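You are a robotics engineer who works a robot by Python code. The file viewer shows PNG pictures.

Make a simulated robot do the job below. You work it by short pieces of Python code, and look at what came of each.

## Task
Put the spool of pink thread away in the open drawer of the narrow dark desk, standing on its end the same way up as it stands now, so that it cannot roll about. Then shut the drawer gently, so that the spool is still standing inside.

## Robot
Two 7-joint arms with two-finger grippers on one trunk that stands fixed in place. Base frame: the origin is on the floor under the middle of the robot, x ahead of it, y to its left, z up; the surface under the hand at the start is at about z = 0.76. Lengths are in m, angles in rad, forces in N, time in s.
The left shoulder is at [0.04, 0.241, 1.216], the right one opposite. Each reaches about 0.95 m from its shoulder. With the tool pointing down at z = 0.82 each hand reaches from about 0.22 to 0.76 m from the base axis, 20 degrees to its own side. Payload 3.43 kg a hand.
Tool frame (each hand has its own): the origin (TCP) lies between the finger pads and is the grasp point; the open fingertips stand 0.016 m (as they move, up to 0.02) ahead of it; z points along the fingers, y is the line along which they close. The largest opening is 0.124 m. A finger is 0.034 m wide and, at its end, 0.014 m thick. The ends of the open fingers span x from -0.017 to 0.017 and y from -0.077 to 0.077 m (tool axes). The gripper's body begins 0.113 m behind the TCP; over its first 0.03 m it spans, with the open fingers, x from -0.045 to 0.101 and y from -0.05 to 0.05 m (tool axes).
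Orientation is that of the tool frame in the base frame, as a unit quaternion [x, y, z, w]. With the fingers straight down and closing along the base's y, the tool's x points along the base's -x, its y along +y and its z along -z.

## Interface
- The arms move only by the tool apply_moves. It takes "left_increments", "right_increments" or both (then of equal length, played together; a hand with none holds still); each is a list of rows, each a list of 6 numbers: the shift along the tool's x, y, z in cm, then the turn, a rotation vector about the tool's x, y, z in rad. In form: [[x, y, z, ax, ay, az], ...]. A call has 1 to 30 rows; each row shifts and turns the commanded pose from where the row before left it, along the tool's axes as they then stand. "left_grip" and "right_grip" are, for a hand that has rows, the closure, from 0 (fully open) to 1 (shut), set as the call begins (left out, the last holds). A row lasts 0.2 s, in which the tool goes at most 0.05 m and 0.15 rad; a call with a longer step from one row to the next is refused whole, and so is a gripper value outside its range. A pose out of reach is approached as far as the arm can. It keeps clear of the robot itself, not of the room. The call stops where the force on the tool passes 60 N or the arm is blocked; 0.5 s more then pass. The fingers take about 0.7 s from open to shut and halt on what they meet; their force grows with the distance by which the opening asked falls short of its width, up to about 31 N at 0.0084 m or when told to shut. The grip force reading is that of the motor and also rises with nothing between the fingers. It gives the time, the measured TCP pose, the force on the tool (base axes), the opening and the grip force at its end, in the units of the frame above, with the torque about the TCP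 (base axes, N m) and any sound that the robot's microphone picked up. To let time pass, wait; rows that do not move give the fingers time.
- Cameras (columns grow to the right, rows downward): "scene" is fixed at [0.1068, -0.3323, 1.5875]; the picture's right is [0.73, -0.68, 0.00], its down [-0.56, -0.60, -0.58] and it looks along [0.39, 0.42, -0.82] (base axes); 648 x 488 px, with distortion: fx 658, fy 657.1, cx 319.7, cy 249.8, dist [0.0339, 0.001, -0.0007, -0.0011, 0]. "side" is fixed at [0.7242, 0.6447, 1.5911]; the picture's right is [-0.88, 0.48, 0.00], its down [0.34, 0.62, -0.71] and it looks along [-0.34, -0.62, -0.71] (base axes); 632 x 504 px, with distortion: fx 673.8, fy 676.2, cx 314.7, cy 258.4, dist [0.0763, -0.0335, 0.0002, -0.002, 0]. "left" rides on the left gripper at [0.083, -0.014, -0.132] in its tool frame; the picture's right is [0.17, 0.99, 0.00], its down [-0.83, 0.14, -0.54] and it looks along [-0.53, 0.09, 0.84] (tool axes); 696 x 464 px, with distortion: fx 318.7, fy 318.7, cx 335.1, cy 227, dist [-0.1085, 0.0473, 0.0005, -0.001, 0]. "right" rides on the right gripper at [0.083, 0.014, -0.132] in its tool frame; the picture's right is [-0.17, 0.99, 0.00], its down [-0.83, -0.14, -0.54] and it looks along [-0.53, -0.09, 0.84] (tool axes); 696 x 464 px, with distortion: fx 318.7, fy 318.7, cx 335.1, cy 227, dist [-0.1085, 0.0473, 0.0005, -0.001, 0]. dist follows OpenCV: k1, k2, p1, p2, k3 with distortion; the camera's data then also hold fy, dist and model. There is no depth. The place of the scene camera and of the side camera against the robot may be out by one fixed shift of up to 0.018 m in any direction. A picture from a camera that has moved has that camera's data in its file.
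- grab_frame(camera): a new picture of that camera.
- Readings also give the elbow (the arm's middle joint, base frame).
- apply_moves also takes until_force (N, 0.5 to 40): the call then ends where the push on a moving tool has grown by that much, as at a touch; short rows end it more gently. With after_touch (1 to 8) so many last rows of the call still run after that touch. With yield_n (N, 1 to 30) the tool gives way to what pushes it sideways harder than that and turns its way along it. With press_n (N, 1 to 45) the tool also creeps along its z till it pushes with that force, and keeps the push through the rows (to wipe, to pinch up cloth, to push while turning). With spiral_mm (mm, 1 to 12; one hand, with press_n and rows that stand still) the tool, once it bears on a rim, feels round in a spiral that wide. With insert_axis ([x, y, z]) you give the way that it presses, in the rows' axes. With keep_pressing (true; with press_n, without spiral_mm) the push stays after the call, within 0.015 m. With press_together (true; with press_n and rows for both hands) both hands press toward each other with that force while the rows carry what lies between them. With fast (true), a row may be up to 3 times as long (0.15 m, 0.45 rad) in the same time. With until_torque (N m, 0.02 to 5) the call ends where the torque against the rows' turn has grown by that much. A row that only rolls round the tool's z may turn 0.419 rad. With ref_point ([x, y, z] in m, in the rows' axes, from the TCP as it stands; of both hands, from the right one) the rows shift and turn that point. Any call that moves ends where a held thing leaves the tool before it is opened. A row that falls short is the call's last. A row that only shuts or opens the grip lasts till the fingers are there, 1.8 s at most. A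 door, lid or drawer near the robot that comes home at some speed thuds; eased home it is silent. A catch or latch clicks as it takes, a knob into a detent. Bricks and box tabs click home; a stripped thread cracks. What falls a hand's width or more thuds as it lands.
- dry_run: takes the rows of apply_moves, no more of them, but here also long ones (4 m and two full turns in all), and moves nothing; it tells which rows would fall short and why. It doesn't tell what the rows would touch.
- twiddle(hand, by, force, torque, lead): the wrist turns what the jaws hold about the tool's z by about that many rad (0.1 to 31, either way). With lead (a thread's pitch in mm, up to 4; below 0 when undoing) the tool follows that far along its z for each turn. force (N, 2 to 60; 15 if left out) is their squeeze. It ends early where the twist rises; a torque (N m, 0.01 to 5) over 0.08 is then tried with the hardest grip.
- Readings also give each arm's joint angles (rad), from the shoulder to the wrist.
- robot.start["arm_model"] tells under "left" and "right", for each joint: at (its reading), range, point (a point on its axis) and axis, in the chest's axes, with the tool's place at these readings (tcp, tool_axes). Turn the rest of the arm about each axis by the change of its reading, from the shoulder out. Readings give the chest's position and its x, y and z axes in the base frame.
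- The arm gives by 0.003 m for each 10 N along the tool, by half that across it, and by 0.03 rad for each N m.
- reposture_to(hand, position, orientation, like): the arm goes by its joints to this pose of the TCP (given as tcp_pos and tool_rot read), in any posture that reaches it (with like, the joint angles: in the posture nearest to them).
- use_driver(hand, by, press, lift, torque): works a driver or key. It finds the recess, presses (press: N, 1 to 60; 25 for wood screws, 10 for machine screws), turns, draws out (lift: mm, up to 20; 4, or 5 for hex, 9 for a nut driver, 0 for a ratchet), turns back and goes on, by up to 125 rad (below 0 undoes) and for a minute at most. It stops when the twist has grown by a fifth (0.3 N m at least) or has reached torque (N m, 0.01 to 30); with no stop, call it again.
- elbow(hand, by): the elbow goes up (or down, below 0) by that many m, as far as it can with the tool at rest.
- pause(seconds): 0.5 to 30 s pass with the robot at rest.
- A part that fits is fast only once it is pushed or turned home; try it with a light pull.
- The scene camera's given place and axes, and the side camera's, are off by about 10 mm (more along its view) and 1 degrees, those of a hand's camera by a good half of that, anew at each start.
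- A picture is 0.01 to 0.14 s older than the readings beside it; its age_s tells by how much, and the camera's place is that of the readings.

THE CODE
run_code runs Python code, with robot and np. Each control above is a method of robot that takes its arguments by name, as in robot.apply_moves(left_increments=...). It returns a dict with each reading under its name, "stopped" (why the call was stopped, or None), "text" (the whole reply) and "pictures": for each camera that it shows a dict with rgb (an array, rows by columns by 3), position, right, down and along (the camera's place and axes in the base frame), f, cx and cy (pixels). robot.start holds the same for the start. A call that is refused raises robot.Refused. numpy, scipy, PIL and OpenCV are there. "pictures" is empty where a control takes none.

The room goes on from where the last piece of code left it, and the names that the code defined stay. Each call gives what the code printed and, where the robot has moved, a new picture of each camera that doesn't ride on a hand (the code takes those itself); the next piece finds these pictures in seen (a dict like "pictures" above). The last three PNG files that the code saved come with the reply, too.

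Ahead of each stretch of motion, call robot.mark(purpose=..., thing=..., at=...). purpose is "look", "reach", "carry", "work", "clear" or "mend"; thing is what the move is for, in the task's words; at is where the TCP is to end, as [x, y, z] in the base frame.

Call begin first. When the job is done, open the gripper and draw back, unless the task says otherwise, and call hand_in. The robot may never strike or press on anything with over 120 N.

Request:
begin()

```text
The code runs in /workdir/runs/start0.
t: 0.0
left_tcp_pos: [0.5028, 0.2271, 1.017]
left_tool_rot: [0.001, 1.0, 0.0, 0.001]
left_force: [-0.2, -0.5, 0.5]
left_wrist_torque: [0.05, 0.05, -0.02]
left_gripper_width: 0.1242
left_grasp_force: 0.1
left_joint angles: [1.503, 0.836, -1.354, 1.876, 2.33, -2.164, 1.791]
left_elbow: [0.3078, 0.494, 1.2065]
right_tcp_pos: [0.4571, -0.1826, 0.9844]
right_tool_rot: [0.0, 1.0, 0.001, 0.0]
right_force: [-0.3, 0.6, -0.7]
right_wrist_torque: [-0.04, 0.01, -0.01]
right_gripper_width: 0.124
right_grasp_force: 0.1
right_joint angles: [1.531, 0.806, -1.484, 2.037, 2.238, -2.004, 1.894]
right_elbow: [0.3135, -0.4805, 1.2065]
chest position: [-0.0001, -0.0012, 1.216]
chest axes: [[1.0, 0.0, 0.0], [0.0, 1.0, 0.0], [0.0, 0.0, 1.0]]
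at 0 s; pictures: scene, side
```

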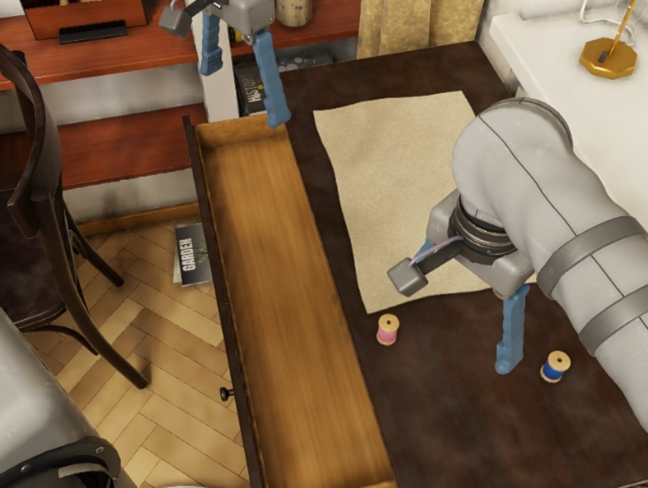

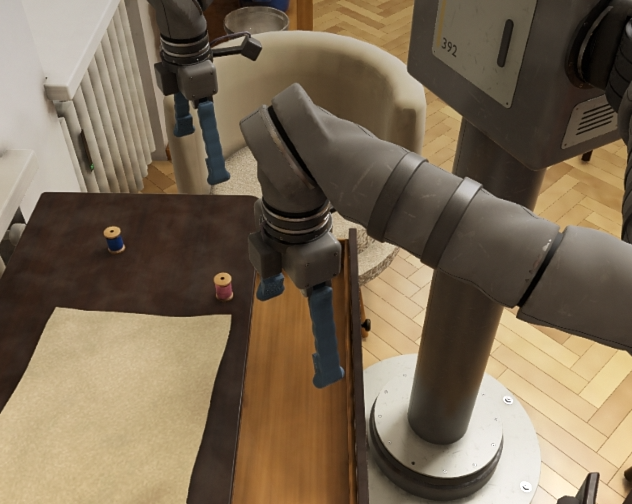

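```python
import numpy as np, cv2
from PIL import Image
print(robot.start.keys())
P={}
for c in ['scene','side','left','right']:
    r=robot.grab_frame(camera=c)
    p=r['pictures'][c]
    P[c]=p
    print(c,{k:v for k,v in p.items() if k!='rgb'})
def save(p,name,s=2,box=None):
    im=Image.fromarray(p['rgb'])
    if box: im=im.crop(box)
    im=im.resize((int(im.width*s),int(im.height*s)),Image.BICUBIC); im.save(name)
save(P['scene'],'a.png');save(P['left'],'b.png');save(P['right'],'c.png')
print(robot.start['arm_model'])
```

```text
dict_keys(['stopped', 'text', 't', 'left_tcp_pos', 'left_tool_rot', 'left_force', 'left_wrist_torque', 'left_gripper_width', 'left_grasp_force', 'left_joint angles', 'left_elbow', 'right_tcp_pos', 'right_tool_rot', 'right_force', 'right_wrist_torque', 'right_gripper_width', 'right_grasp_force', 'right_joint angles', 'right_elbow', 'chest position', 'chest axes', 'pictures', 'arm_model'])
scene {'position': array([ 0.1068, -0.3323,  1.5875]), 'right': array([ 0.7289, -0.6846,  0.    ]), 'down': array([-0.5593, -0.5955, -0.5766]), 'along': array([ 0.3948,  0.4203, -0.817 ]), 'f': 658.0, 'cx': 319.7, 'cy': 249.8, 'fy': 657.1, 'dist': array([ 0.0339,  0.001 , -0.0007, -0.0011,  0.    ]), 'model': 'radial', 'age_s': 0.05}
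side {'position': array([0.7242, 0.6447, 1.5911]), 'right': array([-0.878 ,  0.4786,  0.    ]), 'down': array([ 0.3377,  0.6196, -0.7085]), 'along': array([-0.3391, -0.6221, -0.7057]), 'f': 673.8, 'cx': 314.7, 'cy': 258.4, 'fy': 676.2, 'dist': array([ 0.0763, -0.0335,  0.0002, -0.002 ,  0.    ]), 'model': 'radial', 'age_s': 0.056}
left {'position': array([0.4182, 0.2113, 1.1475]), 'right': array([-1.652e-01,  9.862e-01,  4.000e-04]), 'down': array([0.8301, 0.1388, 0.54  ]), 'along': array([ 0.5325,  0.0895, -0.8416]), 'f': 318.7, 'cx': 335.1, 'cy': 227.0, 'fy': 318.7, 'dist': array([-0.1085,  0.0473,  0.0005, -0.001 ,  0.    ]), 'model': 'radial', 'age_s': 0.036}
right {'position': array([ 0.375 , -0.1677,  1.1156]), 'right': array([ 1.672e-01,  9.860e-01, -4.000e-04]), 'down': array([ 0.8303, -0.1406,  0.5395]), 'along': array([ 0.5318, -0.0905, -0.842 ]), 'f': 318.7, 'cx': 335.1, 'cy': 227.0, 'fy': 318.7, 'dist': array([-0.1085,  0.0473,  0.0005, -0.001 ,  0.    ]), 'model': 'radial', 'age_s': 0.043}
{'left': {'at': [1.50238, 0.83584, -1.35455, 1.87536, 2.33071, -2.16508, 1.79053], 'range': [[-1.15192, 2.96706], [-0.40143, 2.56563], [-2.56563, 2.56563], [0.03491, 2.51327], [-2.86234, 2.86234], [-2.86234, 2.86234], [-3.00197, 3.00197]], 'point': [[0.04, 0.1683, 0.0], [0.04, 0.2412, 0.0], [0.1135, 0.3228, -0.005], [0.3081, 0.4925, -0.0116], [0.3885, 0.4183, 0.0067], [0.5023, 0.2266, 0.0454], [0.5023, 0.2266, -0.0096]], 'axis': [[0.0, -1.0, 0.0], [0.0683, 0.0, 0.9977], [-0.669, -0.7419, 0.0458], [0.0921, -0.1439, -0.9853], [-0.503, 0.8473, -0.1708], [-0.846, 0.1887, 0.4987], [-0.0016, 0.0004, 1.0]], 'slides': [False, False, False, False, False, False, False], 'tcp': [0.5027, 0.2265, -0.1996], 'tool_axes': [[-1.0, -0.0003, -0.0016], [-0.0003, 1.0, -0.0004], [0.0016, -0.0004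, -1.0]]}, 'right': {'at': [1.53135, 0.80704, -1.48283, 2.03645, 2.23681, -2.00434, 1.89316], 'range': [[-1.15192, 2.96706], [-0.40143, 2.56563], [-2.56563, 2.56563], [0.03491, 2.51327], [-2.86234, 2.86234], [-2.86234, 2.86234], [-3.00197, 3.00197]], 'point': [[0.04, -0.1684, 0.0], [0.04, -0.2413, 0.0], [0.1159, -0.3206, -0.003], [0.3157, -0.4843, -0.0081], [0.3808, -0.3947, -0.0011], [0.4566, -0.182, 0.0137], [0.4567, -0.182, -0.0413]], 'axis': [[0.0, -1.0, 0.0], [-0.0395, 0.0, -0.9992], [0.6911, -0.7222, -0.0273], [-0.0241, -0.0608, 0.9979], [0.3351, 0.9399, 0.0654], [0.8218, 0.2739, -0.4997], [0.0005, 0.0004, -1.0]], 'slides': [False, False, False, False, False, False, False], 'tcp': [0.4568, -0.1819, -0.2313], 'tool_axes': [[-1.0, 0.0007, -0.0005], [0.0007, 1.0, 0.0004], [0.0005, 0.0004, -1.0]]}}
at 0 s; pictures: a.png, b.png, c.png
```

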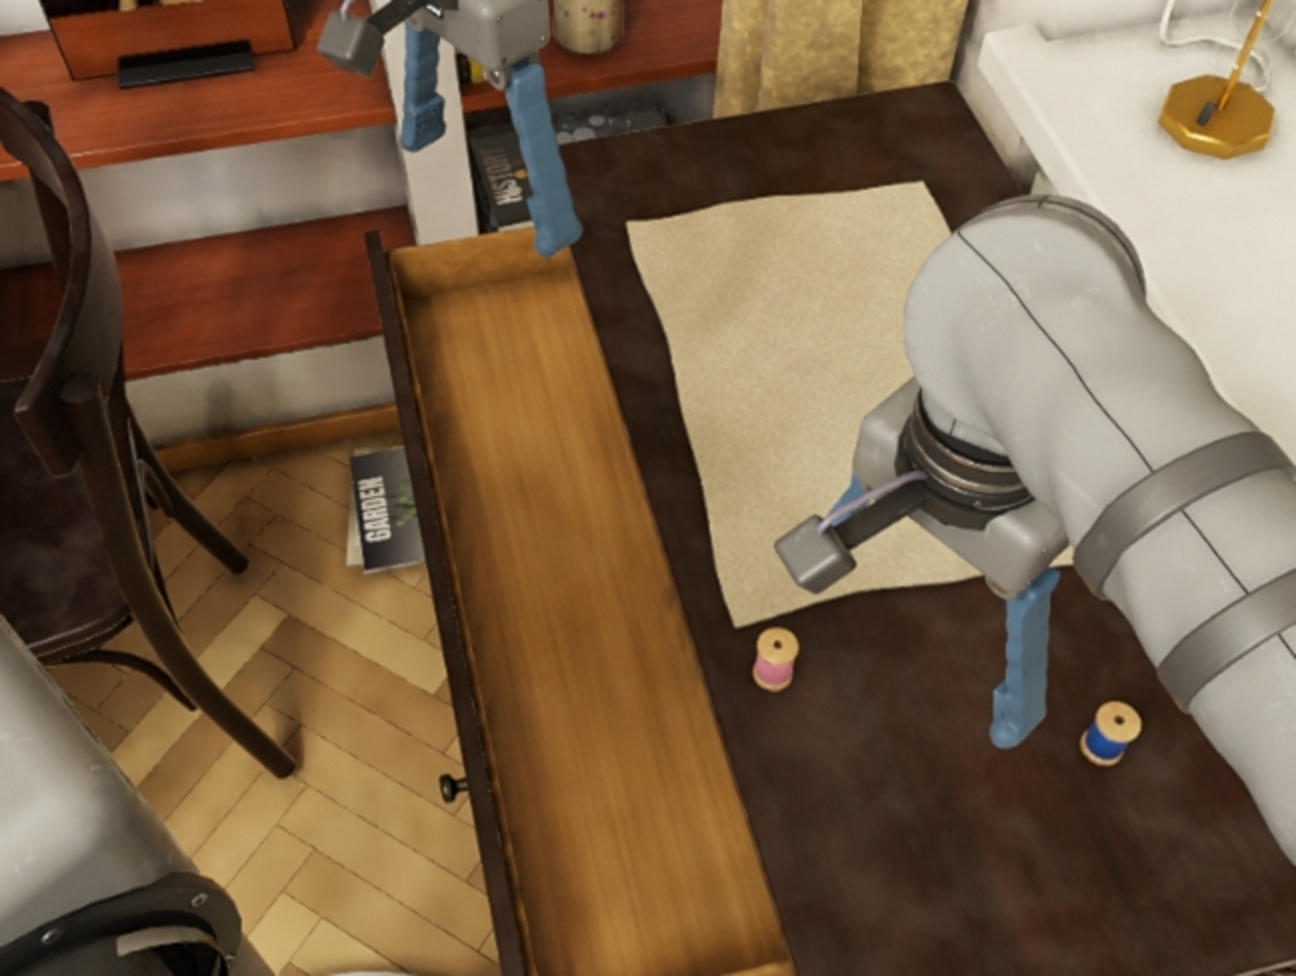

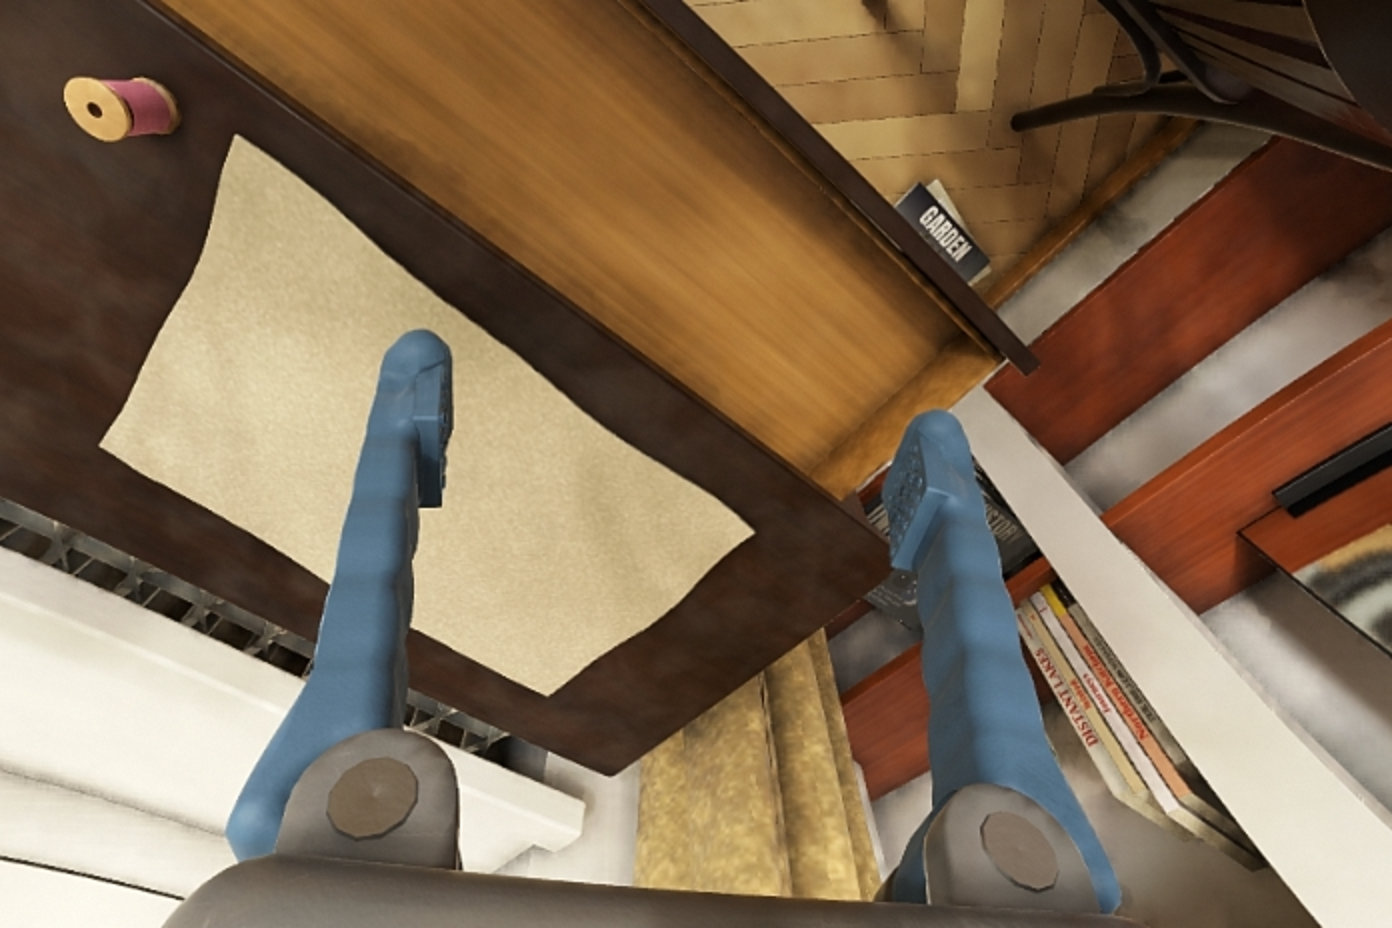

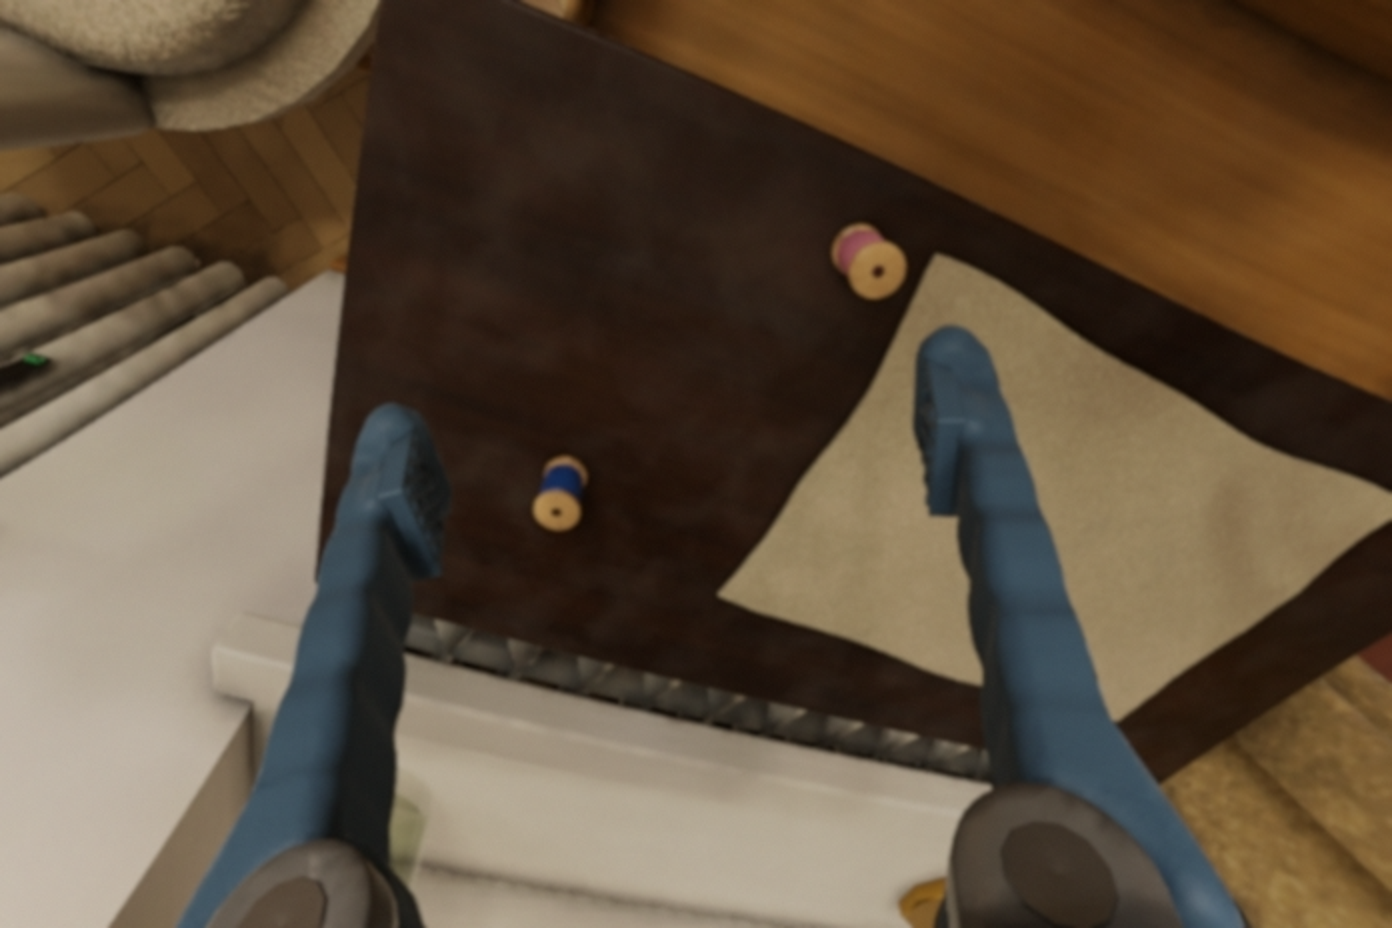

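```python
def ray(p,uv):
    K=np.array([[p['f'],0,p['cx']],[0,p.get('fy',p['f']),p['cy']],[0,0,1.]])
    n=cv2.undistortPointsIter(np.array([[uv]],float),K,np.array(p['dist']),None,None,(cv2.TERM_CRITERIA_COUNT|cv2.TERM_CRITERIA_EPS,100,1e-9))[0,0]
    d=n[0]*p['right']+n[1]*p['down']+p['along']
    return np.array(p['position']),d/np.linalg.norm(d)
def atz(p,uv,z):
    o,d=ray(p,uv); return o+d*(z-o[2])/d[2]
def tri(obs):
    A=np.zeros((3,3));b=np.zeros(3);rs=[]
    for p,uv in obs:
        o,d=ray(p,uv);M=np.eye(3)-np.outer(d,d);A+=M;b+=M@o;rs.append((o,M))
    X=np.linalg.solve(A,b)
    return X,[round(float(np.linalg.norm(M@(X-o))),4) for o,M in rs]
def proj(p,X):
    X=np.atleast_2d(X)-p['position']
    c=np.stack([X@p['right'],X@p['down'],X@p['along']],1)
    K=np.array([[p['f'],0,p['cx']],[0,p.get('fy',p['f']),p['cy']],[0,0,1.]])
    return cv2.projectPoints(c,np.zeros(3),np.zeros(3),K,np.array(p['dist']))[0][:,0]
from PIL import ImageDraw
def crop(p,c,h=30,s=8):
    x0,y0=int(c[0])-h,int(c[1])-h
    im=Image.fromarray(p['rgb']).crop((x0,y0,x0+2*h,y0+2*h)).resize((2*h*s,2*h*s),Image.BICUBIC)
    d=ImageDraw.Draw(im)
    for u in range((x0//10+1)*10,x0+2*h,10):
        x=(u-x0+.5)*s; d.line([x,0,x,8],fill='cyan'); d.text((x+2,8),str(u),fill='cyan')
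    for v in range((y0//10+1)*10,y0+2*h,10):
        y=(v-y0+.5)*s; d.line([0,y,8,y],fill='cyan'); d.text((10,y-4),str(v),fill='cyan')
    return im
def sheet(ims,name,n=3):
    w,h=ims[0].size
    S=Image.new('RGB',(w*n,h*((len(ims)+n-1)//n)))
    for i,im in enumerate(ims): S.paste(im,(i%n*w,i//n*h))
    S.save(name)
sheet([crop(P['scene'],(388,330)),crop(P['side'],(224,286)),crop(P['left'],(60,54)),crop(P['right'],(435,131)),crop(P['scene'],(230,394)),crop(P['side'],(363,325))],'a.png')
save(P['side'],'b.png')
```

```text
at 0 s; pictures: a.png, b.png
```

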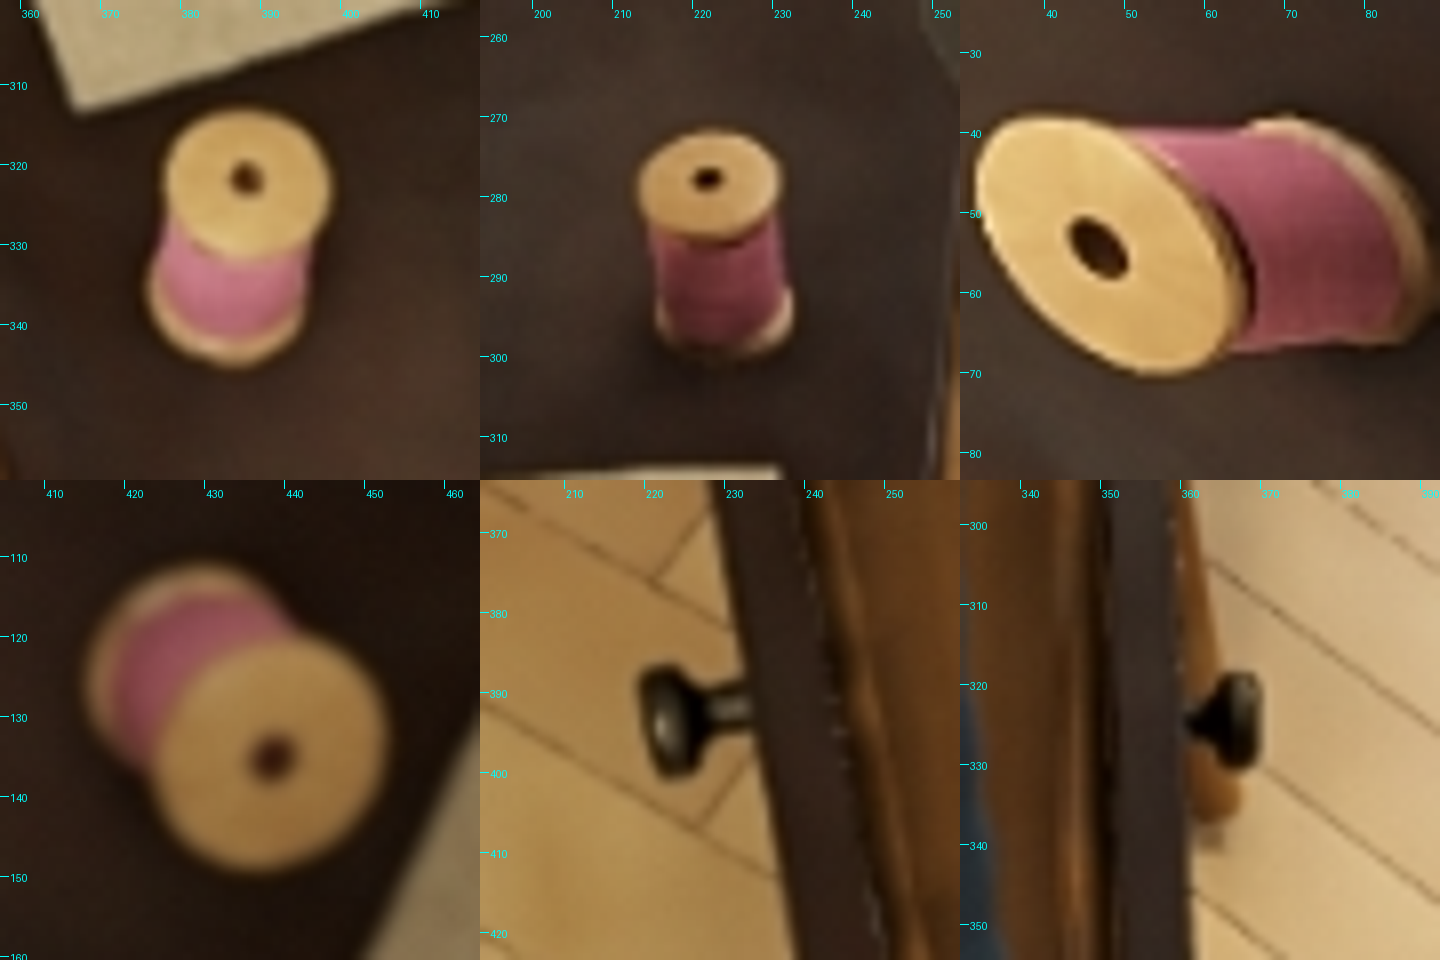

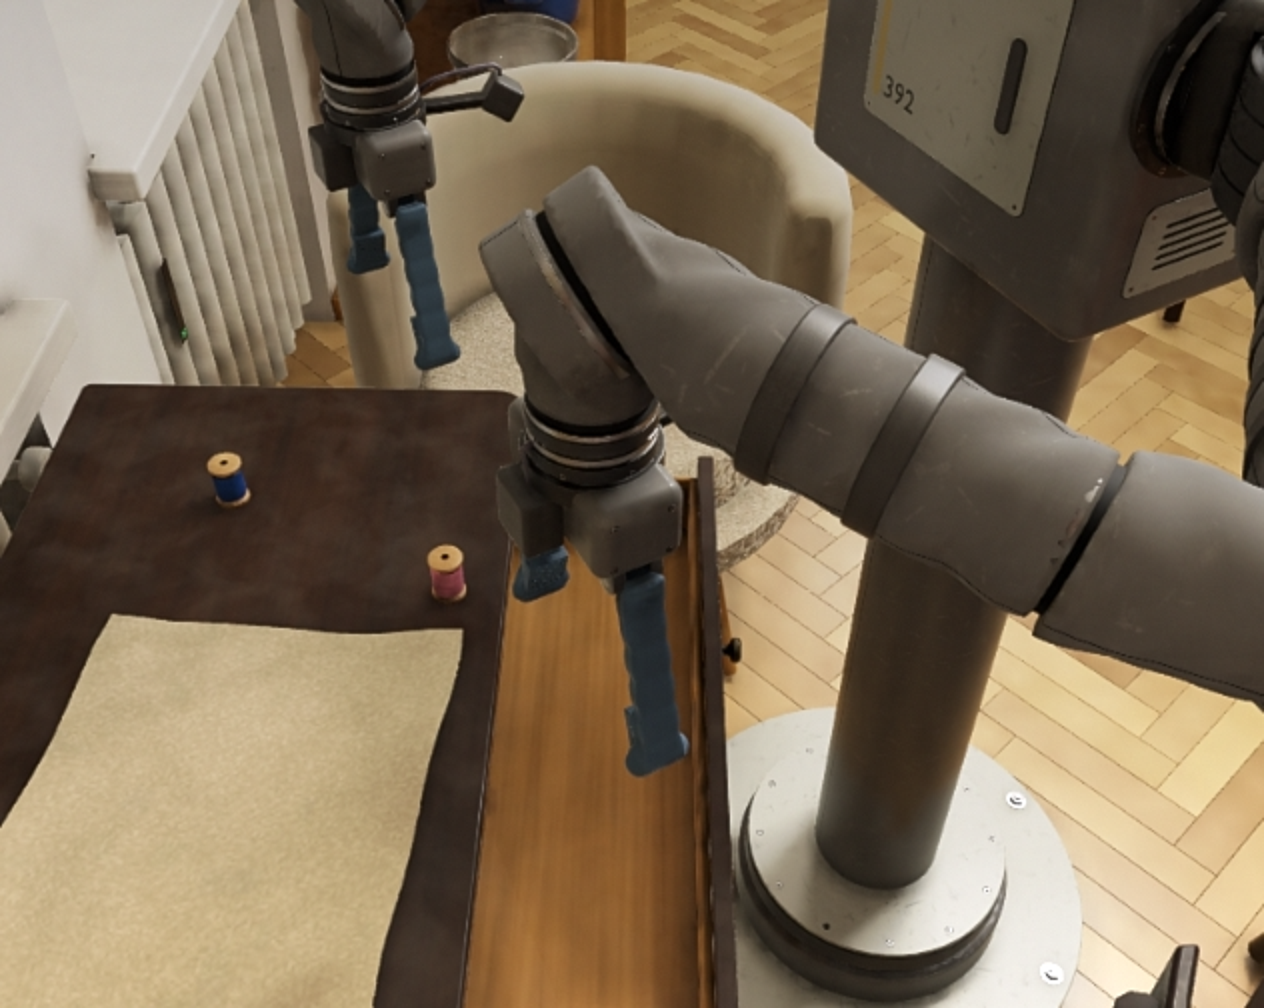

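```python
L=[('scene',(559,360)),('side',(112,232)),('right',(278,255)),('left',(118,67)),('right',(468,127)),('side',(56,307)),('left',(50,222)),('right',(359,297)),('scene',(313,111)),('left',(377,266)),('scene',(461,91)),('left',(274,347))]
sheet([crop(P[c],u,20,8) for c,u in L],'a.png',4)
L=[('scene',(190,122)),('left',(510,180)),('side',(350,235)),('scene',(205,148)),('left',(480,168)),('left',(415,240)),('scene',(475,43)),('left',(305,385)),('right',(580,388)),('side',(44,194)),('scene',(390,478)),('right',(285,15))]
sheet([crop(P[c],u,20,8) for c,u in L],'b.png',4)
```

```text
at 0 s; pictures: a.png, b.png
```

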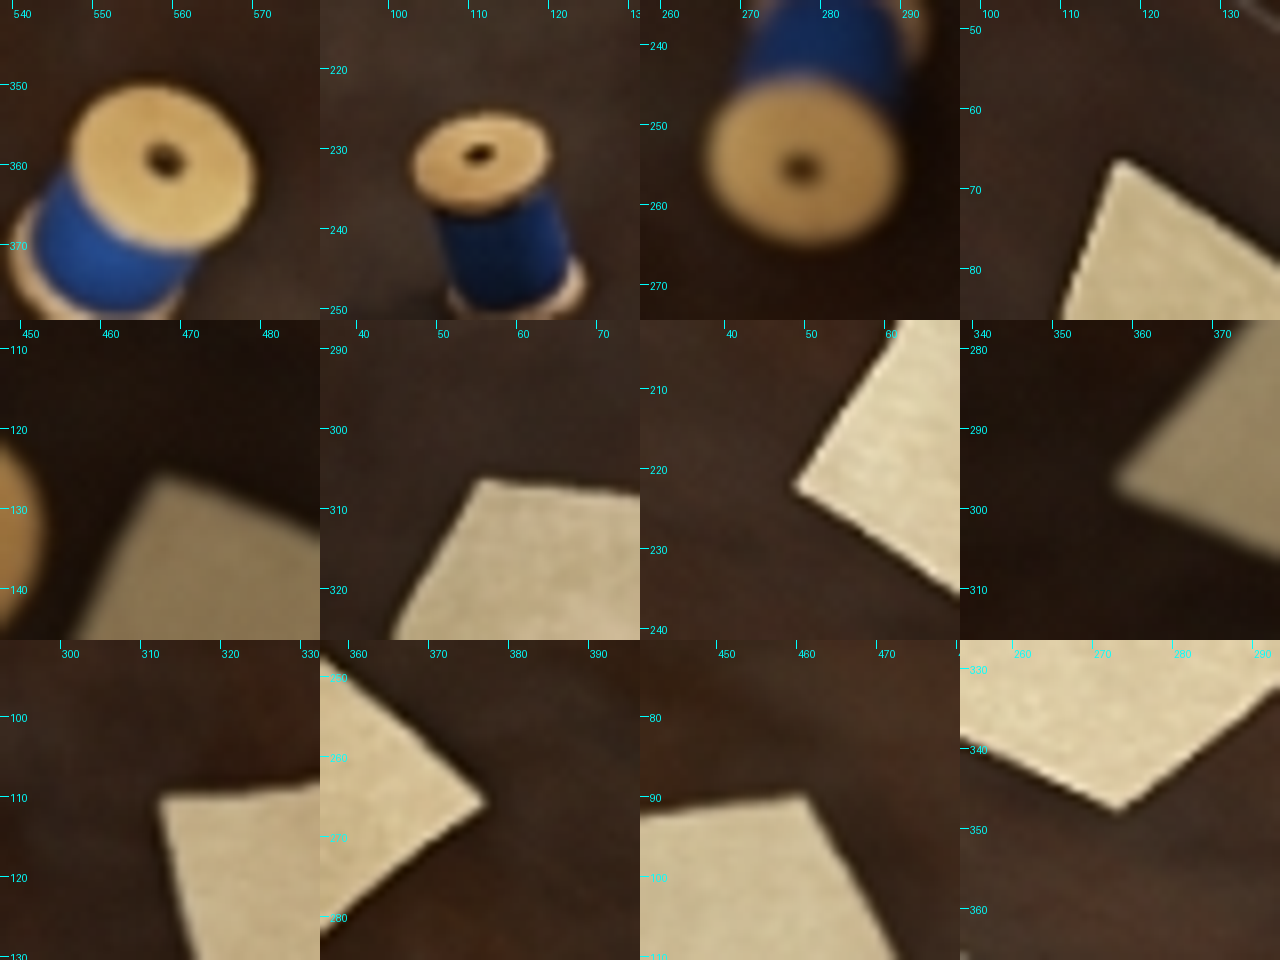

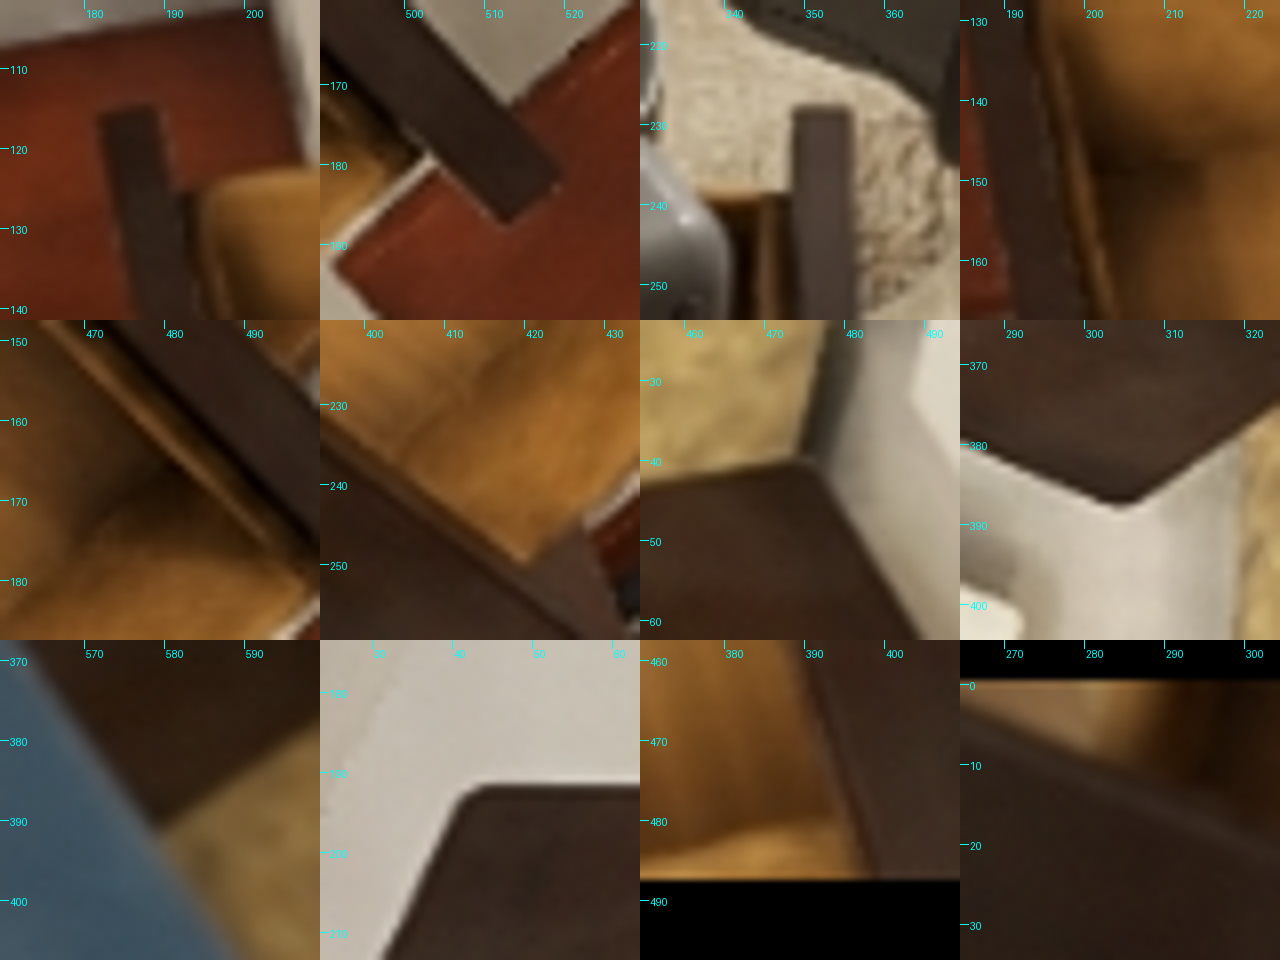

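```python
from scipy.optimize import least_squares
from scipy.spatial.transform import Rotation as Rot
OB={
'pink':{'scene':(388.3,321.7),'side':(222,277.7),'left':(46.8,54.5),'right':(438.5,135.3)},
'blue':{'scene':(559.1,359.6),'side':(111.4,230.6),'right':(277.7,255.6)},
'c1':{'scene':(366.9,314),'side':(231,313.6),'left':(117.2,65.8),'right':(467.2,125)},
'c2':{'side':(55.3,306.1),'left':(48.3,222.2),'right':(357,297.3)},
'c3':{'scene':(312.3,109.9),'left':(377.6,265.8)},
'c4':{'scene':(461.2,89.6),'left':(273.1,348.1)},
'fl_out':{'scene':(181.6,115.6),'left':(520,181.7)},
'fl_in':{'scene':(188.8,114.4),'left':(512.7,187.6)},
'knob':{'scene':(223,393.5),'side':(367.5,324.5)},
'dc':{'scene':(475.3,39.2),'left':(304.5,388.8)},
}
for k,o in OB.items(): print(k,*tri([(P[c],u) for c,u in o.items()]))
cams=['scene','side','left','right']
def adj(p,x):
    q=dict(p);R=Rot.from_rotvec(x[3:6]).as_matrix()
    q['position']=p['position']+x[:3]
    for a in ['right','down','along']: q[a]=R@p[a]
    return q
names=list(OB)
def res(x):
    r=[]
    C={c:adj(P[c],x[6*i:6*i+6]) for i,c in enumerate(cams)}
    for i,c in enumerate(cams):
        sp,sr=(0.011,0.012) if i<2 else (0.0035,0.006)
        r+=list(x[6*i:6*i+3]/sp)+list(x[6*i+3:6*i+6]/sr)
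    X=dict(zip(names,x[24:].reshape(-1,3)))
    for k in names:
        for c,u in OB[k].items(): r+=list((proj(C[c],X[k])[0]-u)/0.5)
    for k in ['c2','c3','c4']: r.append((X[k][2]-X['c1'][2])/0.001)
    r.append((X['dc'][2]+.001-X['c1'][2])/0.0015)
    r.append((X['fl_in'][2]-X['fl_out'][2])/0.0005)
    return np.array(r)
x0=np.r_[np.zeros(24),np.concatenate([tri([(P[c],u) for c,u in OB[k].items()])[0] for k in names])]
s=least_squares(res,x0)
np.set_printoptions(precision=4,suppress=True)
print(s.cost,s.x[:24].reshape(4,6))
X=dict(zip(names,s.x[24:].reshape(-1,3)))
for k in names: print(k,X[k])
C={c:adj(P[c],s.x[6*i:6*i+6]) for i,c in enumerate(cams)}
```

```text
pink [ 0.48553452 -0.07991999  0.79390387] [0.0096, 0.0135, 0.0032, 0.0014]
blue [ 0.60911632 -0.27709288  0.79452618] [0.0126, 0.011, 0.0045]
c1 [ 0.49202296 -0.0359848   0.75328215] [0.0102, 0.0142, 0.0037, 0.0021]
c2 [ 0.742283   -0.19619144  0.74878351] [0.0059, 0.0064, 0.0021]
c3 [0.71164433 0.32686201 0.76624662] [0.0058, 0.0058]
c4 [0.94676548 0.17885803 0.76526643] [0.0042, 0.0042]
fl_out [0.57019972 0.54750608 0.68480984] [0.005, 0.005]
fl_in [0.58000656 0.53573134 0.69036982] [0.0051, 0.0051]
knob [0.27528781 0.03618394 0.68359786] [0.0112, 0.0112]
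dc [1.07706202 0.2532961  0.76712349] [0.004, 0.004]
7.494226689321677 [[-0.0006  0.0036  0.0088 -0.0031 -0.0016 -0.0144]
 [-0.0071  0.0047  0.0024  0.0006  0.0019 -0.0087]
 [-0.0003 -0.0021  0.0036 -0.0073  0.0021 -0.0036]
 [ 0.0011  0.0013 -0.0048 -0.0009  0.0016  0.0074]]
pink [ 0.4811 -0.0801  0.801 ]
blue [ 0.6018 -0.2748  0.8006]
c1 [ 0.4879 -0.0366  0.7599]
c2 [ 0.7284 -0.1898  0.7598]
c3 [0.7246 0.3255 0.7603]
c4 [0.9633 0.1726 0.7601]
fl_out [0.5577 0.504  0.7342]
fl_in [0.5689 0.4972 0.7342]
knob [0.2724 0.0417 0.6891]
dc [1.1013 0.2487 0.7586]
at 0 s; pictures: none, as the robot has not moved
```

```python
zt=0.759
E=[atz(C['scene'],u,zt) for u in [(286,128),(398,486),(341,300)]]+[atz(C['left'],u,zt) for u in [(420,250),(395,231.5),(90,0)]]+[atz(C['side'],u,zt) for u in [(252.8,310),(234,500)]]+[atz(C['right'],u,zt) for u in [(275,6),(690,198)]]
E=np.array(E);print(E)
m=E.mean(0);v=np.linalg.svd(E-m)[2][0];v*=np.sign(v[1]);print(v,np.degrees(np.arctan2(v[1],v[0])))
fr_out=atz(C['side'],(355.8,227.6),.734);fr_in=atz(C['side'],(348.4,227.6),.734)
w=X['fl_out']-fr_out;print(fr_out,fr_in,np.linalg.norm(w),np.degrees(np.arctan2(w[1],w[0])))
ev=v.copy(); eu=np.array([ev[1],-ev[0],0]) # eu: into the desk
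O=m-ev*((m-X['pink'])@ev);O[2]=0
def D(p): return np.array([(p-O)@eu,(p-O)@ev,p[2]])
def W(u,v,z): return O+u*eu+v*ev+np.array([0,0,z])
print('O',O,eu,ev)
for e in E: print(D(e))
for k in X: print(k,D(X[k]))
print('fr',D(fr_out),D(fr_in))
print('base',D(np.zeros(3)))
# spool diameter
for c,a,b in [('scene',(378,322),(398.8,322)),('side',(213.2,278),(231.1,277.5)),('right',(423.5,136),(453,134))]:
    print(c,np.linalg.norm(atz(C[c],a,.801)-atz(C[c],b,.801)))
# floor corner
for z in [.72,.70,.68,.67,.66,.65,.64]:
    print(z,D(atz(C['scene'],(215,147),z)),D(atz(C['scene'],(280,136.5),z)),D(atz(C['left'],(404,236),z)),D(atz(C['left'],(475,169),z)))
print('top edge of side')
for z in [.735,.73,.72,.71,.70]:
    print(z,D(atz(C['scene'],(208,122.4),z)),D(atz(C['left'],(490,189.5),z)),D(atz(C['left'],(420,250),z)),D(atz(C['side'],(340,238.2),z)))
save(P['scene'],'a.png',7,(170,100,310,200));save(P['left'],'b.png',7,(380,120,540,280))
```

```text
[[ 0.6598  0.3264  0.759 ]
 [ 0.3389 -0.2317  0.759 ]
 [ 0.4776  0.0061  0.759 ]
 [ 0.6845  0.3828  0.759 ]
 [ 0.6579  0.3355  0.759 ]
 [ 0.4279 -0.0525  0.759 ]
 [ 0.4538 -0.0276  0.759 ]
 [ 0.6109  0.2497  0.759 ]
 [ 0.3459 -0.219   0.759 ]
 [ 0.627   0.2642  0.759 ]]
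[0.4964 0.8681 0.    ] 60.23498770944939
[ 0.1875 -0.1387  0.734 ] [ 0.1998 -0.1455  0.734 ] 0.7416585484372531 60.05567208880672
O [ 0.4377 -0.0553  0.    ] [ 0.8681 -0.4964  0.    ] [0.4964 0.8681 0.    ]
[0.0034 0.4416 0.759 ]
[ 0.0019 -0.2022  0.759 ]
[0.0042 0.0731 0.759 ]
[-0.0032  0.5028  0.759 ]
[-0.0029  0.4486  0.759 ]
[-0.0099 -0.0024  0.759 ]
[0.0003 0.0321 0.759 ]
[-0.001   0.3508  0.759 ]
[ 0.0016 -0.1877  0.759 ]
[0.0057 0.3713 0.759 ]
pink [0.05  0.    0.801]
blue [ 0.2514 -0.1091  0.8006]
c1 [0.0343 0.0412 0.7599]
c2 [0.3192 0.0276 0.7598]
c3 [0.06   0.473  0.7603]
c4 [0.3431 0.4587 0.7601]
fl_out [-0.1734  0.5451  0.7342]
fl_in [-0.1604  0.5448  0.7342]
knob [-0.1916  0.0022  0.6891]
dc [0.4252 0.5934 0.7586]
fr [-0.1757 -0.1966  0.734 ] [-0.1617 -0.1964  0.734 ]
base [-0.4074 -0.1693  0.    ]
scene 0.028544635123441586
side 0.028735307677655985
right 0.029553143534618912
0.72 [-0.1257  0.4646  0.72  ] [-0.005   0.4621  0.72  ] [0.0085 0.4891 0.72  ] [-0.1416  0.4858  0.72  ]
0.7 [-0.1251  0.4843  0.7   ] [-0.0016  0.4818  0.7   ] [0.0158 0.5016 0.7   ] [-0.1413  0.4981  0.7   ]
0.68 [-0.1245  0.5041  0.68  ] [0.0017 0.5015 0.68  ] [0.0231 0.5141 0.68  ] [-0.141   0.5105  0.68  ]
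0.67 [-0.1242  0.514   0.67  ] [0.0034 0.5114 0.67  ] [0.0267 0.5204 0.67  ] [-0.1408  0.5166  0.67  ]
0.66 [-0.1239  0.5239  0.66  ] [0.0051 0.5212 0.66  ] [0.0303 0.5266 0.66  ] [-0.1407  0.5228  0.66  ]
0.65 [-0.1236  0.5338  0.65  ] [0.0067 0.5311 0.65  ] [0.034  0.5329 0.65  ] [-0.1405  0.529   0.65  ]
0.64 [-0.1233  0.5437  0.64  ] [0.0084 0.5409 0.64  ] [0.0376 0.5391 0.64  ] [-0.1403  0.5352  0.64  ]
top edge of side
0.735 [-0.1287  0.5146  0.735 ] [-0.1363  0.5199  0.735 ] [0.0057 0.5202 0.735 ] [-0.1453 -0.1658  0.735 ]
0.73 [-0.1285  0.5199  0.73  ] [-0.1361  0.5235  0.73  ] [0.0076 0.5238 0.73  ] [-0.1455 -0.1712  0.73  ]
0.72 [-0.1283  0.5306  0.72  ] [-0.1358  0.5307  0.72  ] [0.0113 0.531  0.72  ] [-0.146  -0.1819  0.72  ]
0.71 [-0.128   0.5412  0.71  ] [-0.1355  0.5379  0.71  ] [0.015  0.5382 0.71  ] [-0.1464 -0.1925  0.71  ]
0.7 [-0.1277  0.5518  0.7   ] [-0.1352  0.5451  0.7   ] [0.0187 0.5454 0.7   ] [-0.1469 -0.2032  0.7   ]
at 0 s; pictures: a.png, b.png
```

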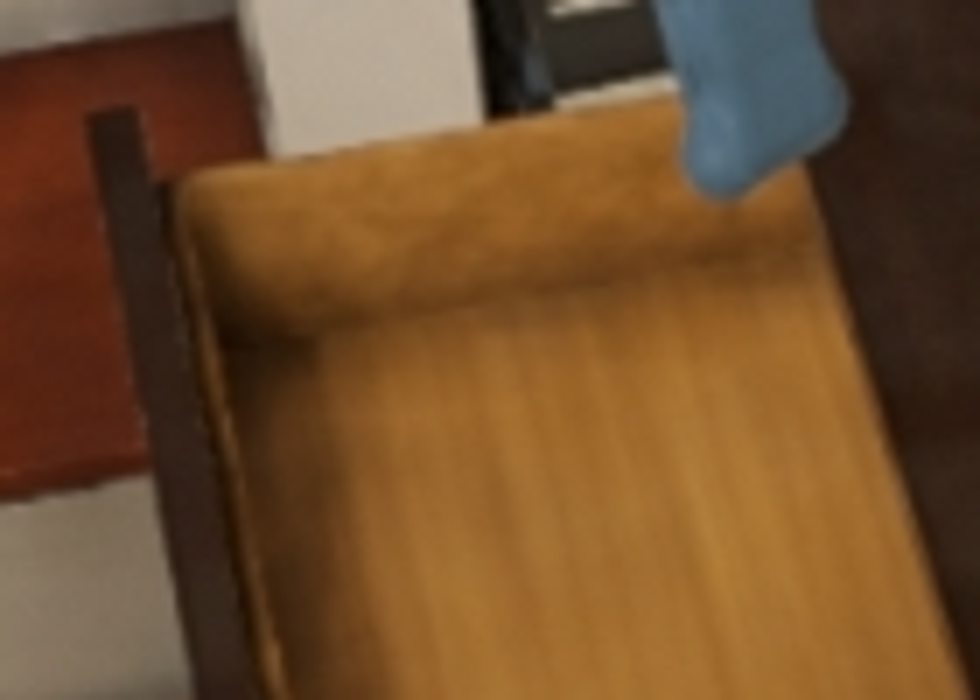

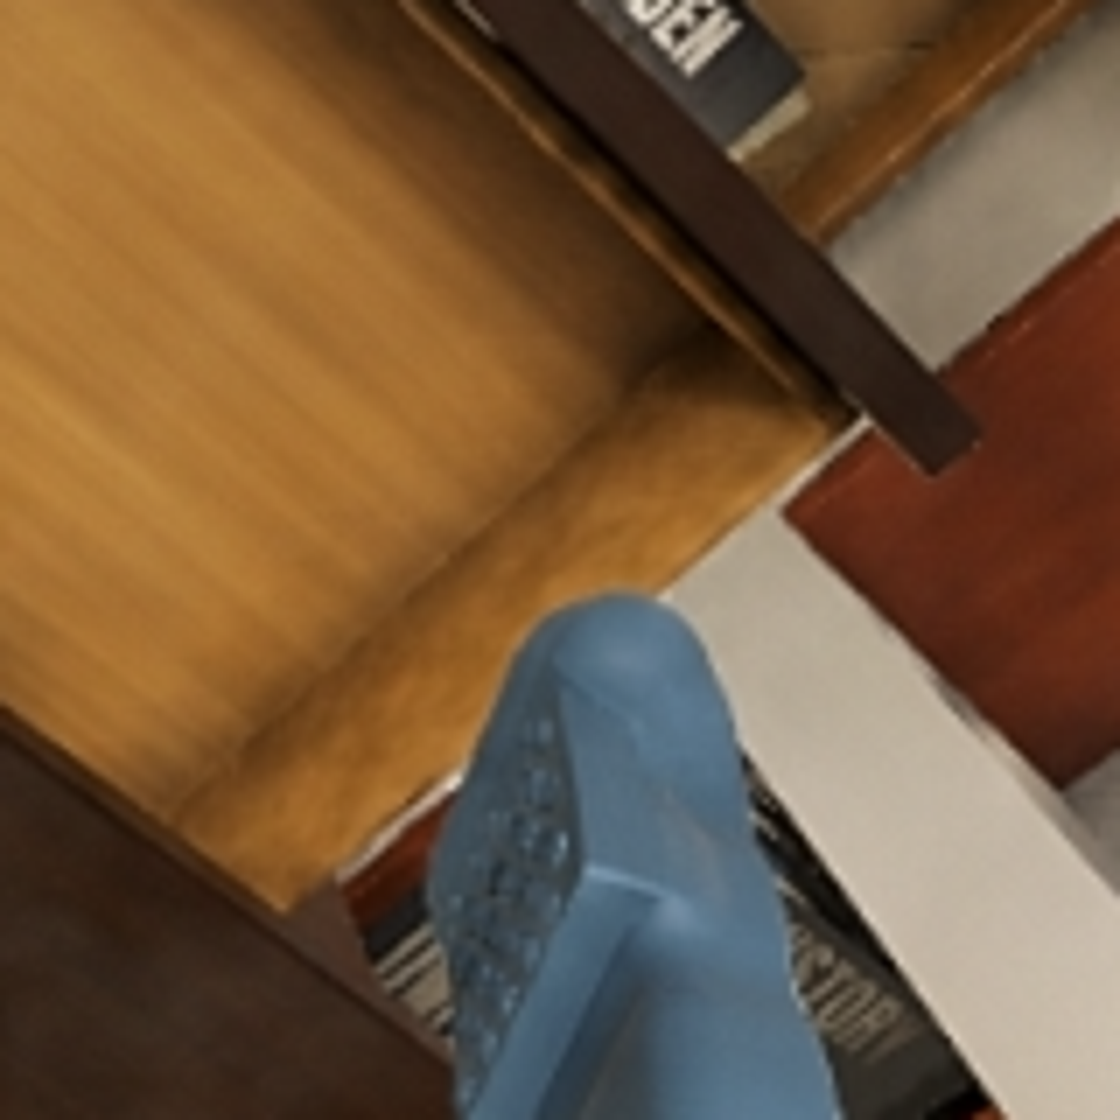

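```python
st=robot.start
def pose(r,h='right'): return np.array(r[h+'_tcp_pos']),Rot.from_quat(r[h+'_tool_rot'])
# pad geometry from left camera
pl,Rl=pose(st,'left')
for uv,y in [((221,253),-.062),((219,208),-.062),((222,181),-.062),((227,212),-.062),((464,243.5),.062),((459,218),.062),((446,284),.062),((441,246),.062)]:
    o,d=ray(P['left'],uv);o=Rl.inv().apply(o-pl);d=Rl.inv().apply(d);print(uv,o+d*(y-o[1])/d[1])
for uv in [(427.9,245),(433,259)]:
    print([D(atz(C['left'],uv,z)) for z in (.73,.70,.66,.62)])
Rg=Rot.from_matrix(np.stack([-eu,ev,[0,0,-1]],1))
def rows_from(p0,R0,poses):
    rows=[]
    for p,R in poses:
        rows.append([float(a) for a in np.r_[R0.inv().apply(p-p0)*100,(R0.inv()*R).as_rotvec()]]);p0,R0=p,R
    return rows
def tilt(a): return Rot.from_rotvec(-ev*np.radians(a))*Rg
print(tilt(20).apply([0,0,1])@eu)
p0,R0=pose(st)
for a in (0,10,20,30):
    way=[(W(.05,0,.86),Rg),(W(.05,0,.786),Rg),(W(.05,0,.82),Rg),(W(-.075,0,.82),Rg),(W(-.075,0,.683),Rg),(W(-.075,0,.78),Rg),(W(-.235,0,.78),tilt(a)),(W(-.235,0,.695),tilt(a)),(W(-.12,0,.695),tilt(a)),(W(-.02,0,.695),tilt(a))]
    print(a,robot.dry_run(right_increments=rows_from(p0,R0,way))['text'])
```

```text
(221, 253) [-0.0346 -0.062   0.0132]
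(219, 208) [-0.0042 -0.062   0.0123]
(222, 181) [ 0.0085 -0.062   0.0182]
(227, 212) [-0.0149 -0.062   0.0265]
(464, 243.5) [ 0.0061  0.062  -0.0048]
(459, 218) [0.0122 0.062  0.0097]
(446, 284) [-0.0201  0.062  -0.0058]
(441, 246) [-0.0106  0.062   0.0159]
[array([-0.0077,  0.5264,  0.73  ]), array([0.0023, 0.5482, 0.7   ]), array([0.0157, 0.5774, 0.66  ]), array([0.0291, 0.6065, 0.62  ])]
[array([0.0064, 0.5552, 0.73  ]), array([0.0175, 0.5791, 0.7   ]), array([0.0322, 0.611 , 0.66  ]), array([0.0469, 0.6428, 0.62  ])]
0.3420201433256687
0 right hand would fall short: row 7, 8 (row 7: joint 7 at its end (1 is at the shoulder); short by 0.048 m and 0.0 rad; another posture of the arm reaches the last pose)
10 right hand would fall short: row 7, 8, 9 (row 7: joint 7 at its end (1 is at the shoulder); short by 0.087 m and 0.087 rad; another posture of the arm reaches the last pose)
20 right hand would fall short: row 7, 8, 9, 10 (row 7: joint 7 at its end (1 is at the shoulder); short by 0.104 m and 0.227 rad; another posture of the arm reaches the last pose)
30 right hand would fall short: row 7, 8, 9, 10 (row 7: joint 7 at its end (1 is at the shoulder); short by 0.115 m and 0.384 rad; another posture of the arm reaches the last pose)
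at 0 s; pictures: scene, side
```

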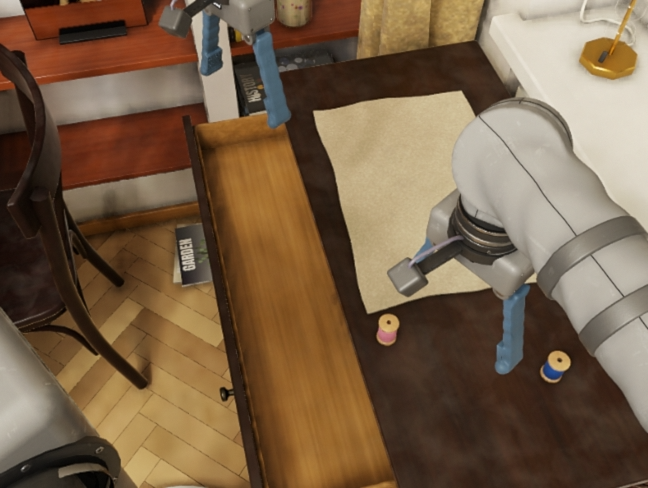

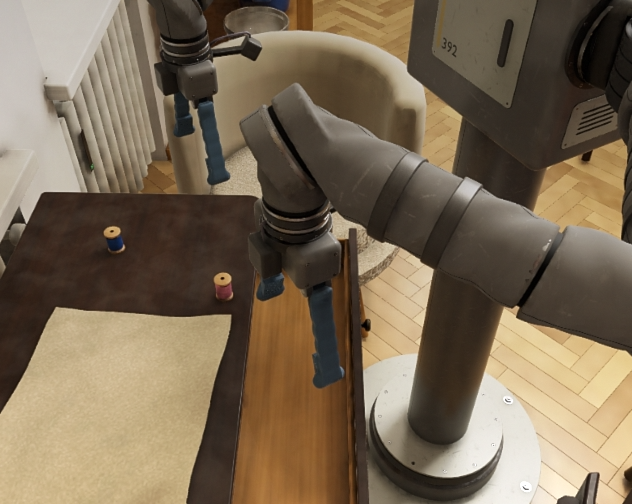

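```python
def ori(yaw,a): return Rot.from_rotvec(-ev*np.radians(a))*Rot.from_euler('z',yaw,degrees=True)*Rg
for yaw in (30,45,60,90):
  for a in (0,10,20):
    R=ori(yaw,a)
    way=[(W(.05,0,.86),Rg),(W(.05,0,.786),Rg),(W(.05,0,.82),Rg),(W(-.075,0,.82),Rg),(W(-.075,0,.683),Rg),(W(-.075,0,.78),Rg),(W(-.235,0,.78),R),(W(-.235,0,.69),R),(W(-.12,0,.69),R),(W(-.02,0,.69),R)]
    print('R',yaw,a,robot.dry_run(right_increments=rows_from(p0,R0,way))['text'])
for yaw in (0,-90):
  for a in (0,10,20,30):
    R=ori(yaw,a)
    way=[(W(-.235,0,.78),R),(W(-.235,0,.69),R),(W(-.12,0,.69),R),(W(-.02,0,.69),R)]
    print('L',yaw,a,robot.dry_run(left_increments=rows_from(pl,Rl,way))['text'])
```

```text
R 30 0 every row is in reach
R 30 10 every row is in reach
R 30 20 every row is in reach
R 45 0 every row is in reach
R 45 10 every row is in reach
R 45 20 every row is in reach
R 60 0 every row is in reach
R 60 10 every row is in reach
R 60 20 every row is in reach
R 90 0 every row is in reach
R 90 10 every row is in reach
R 90 20 every row is in reach
L 0 0 every row is in reach
L 0 10 every row is in reach
L 0 20 left hand would fall short: row 1 (row 1: joint 4 at its end (1 is at the shoulder); short by 0.124 m and 0.192 rad; another posture of the arm reaches the last pose)
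L 0 30 left hand would fall short: row 1, 2 (row 1: joint 4 at its end (1 is at the shoulder); short by 0.174 m and 0.332 rad; another posture of the arm reaches the last pose)
L -90 0 every row is in reach
L -90 10 every row is in reach
L -90 20 left hand would fall short: row 1 (row 1: joint 4 at its end (1 is at the shoulder); short by 0.129 m and 0.681 rad; another posture of the arm reaches the last pose)
L -90 30 left hand would fall short: row 1, 2 (row 1: joint 4 at its end (1 is at the shoulder); short by 0.18 m and 0.977 rad; another posture of the arm reaches the last pose)
at 0 s; pictures: scene, side
```

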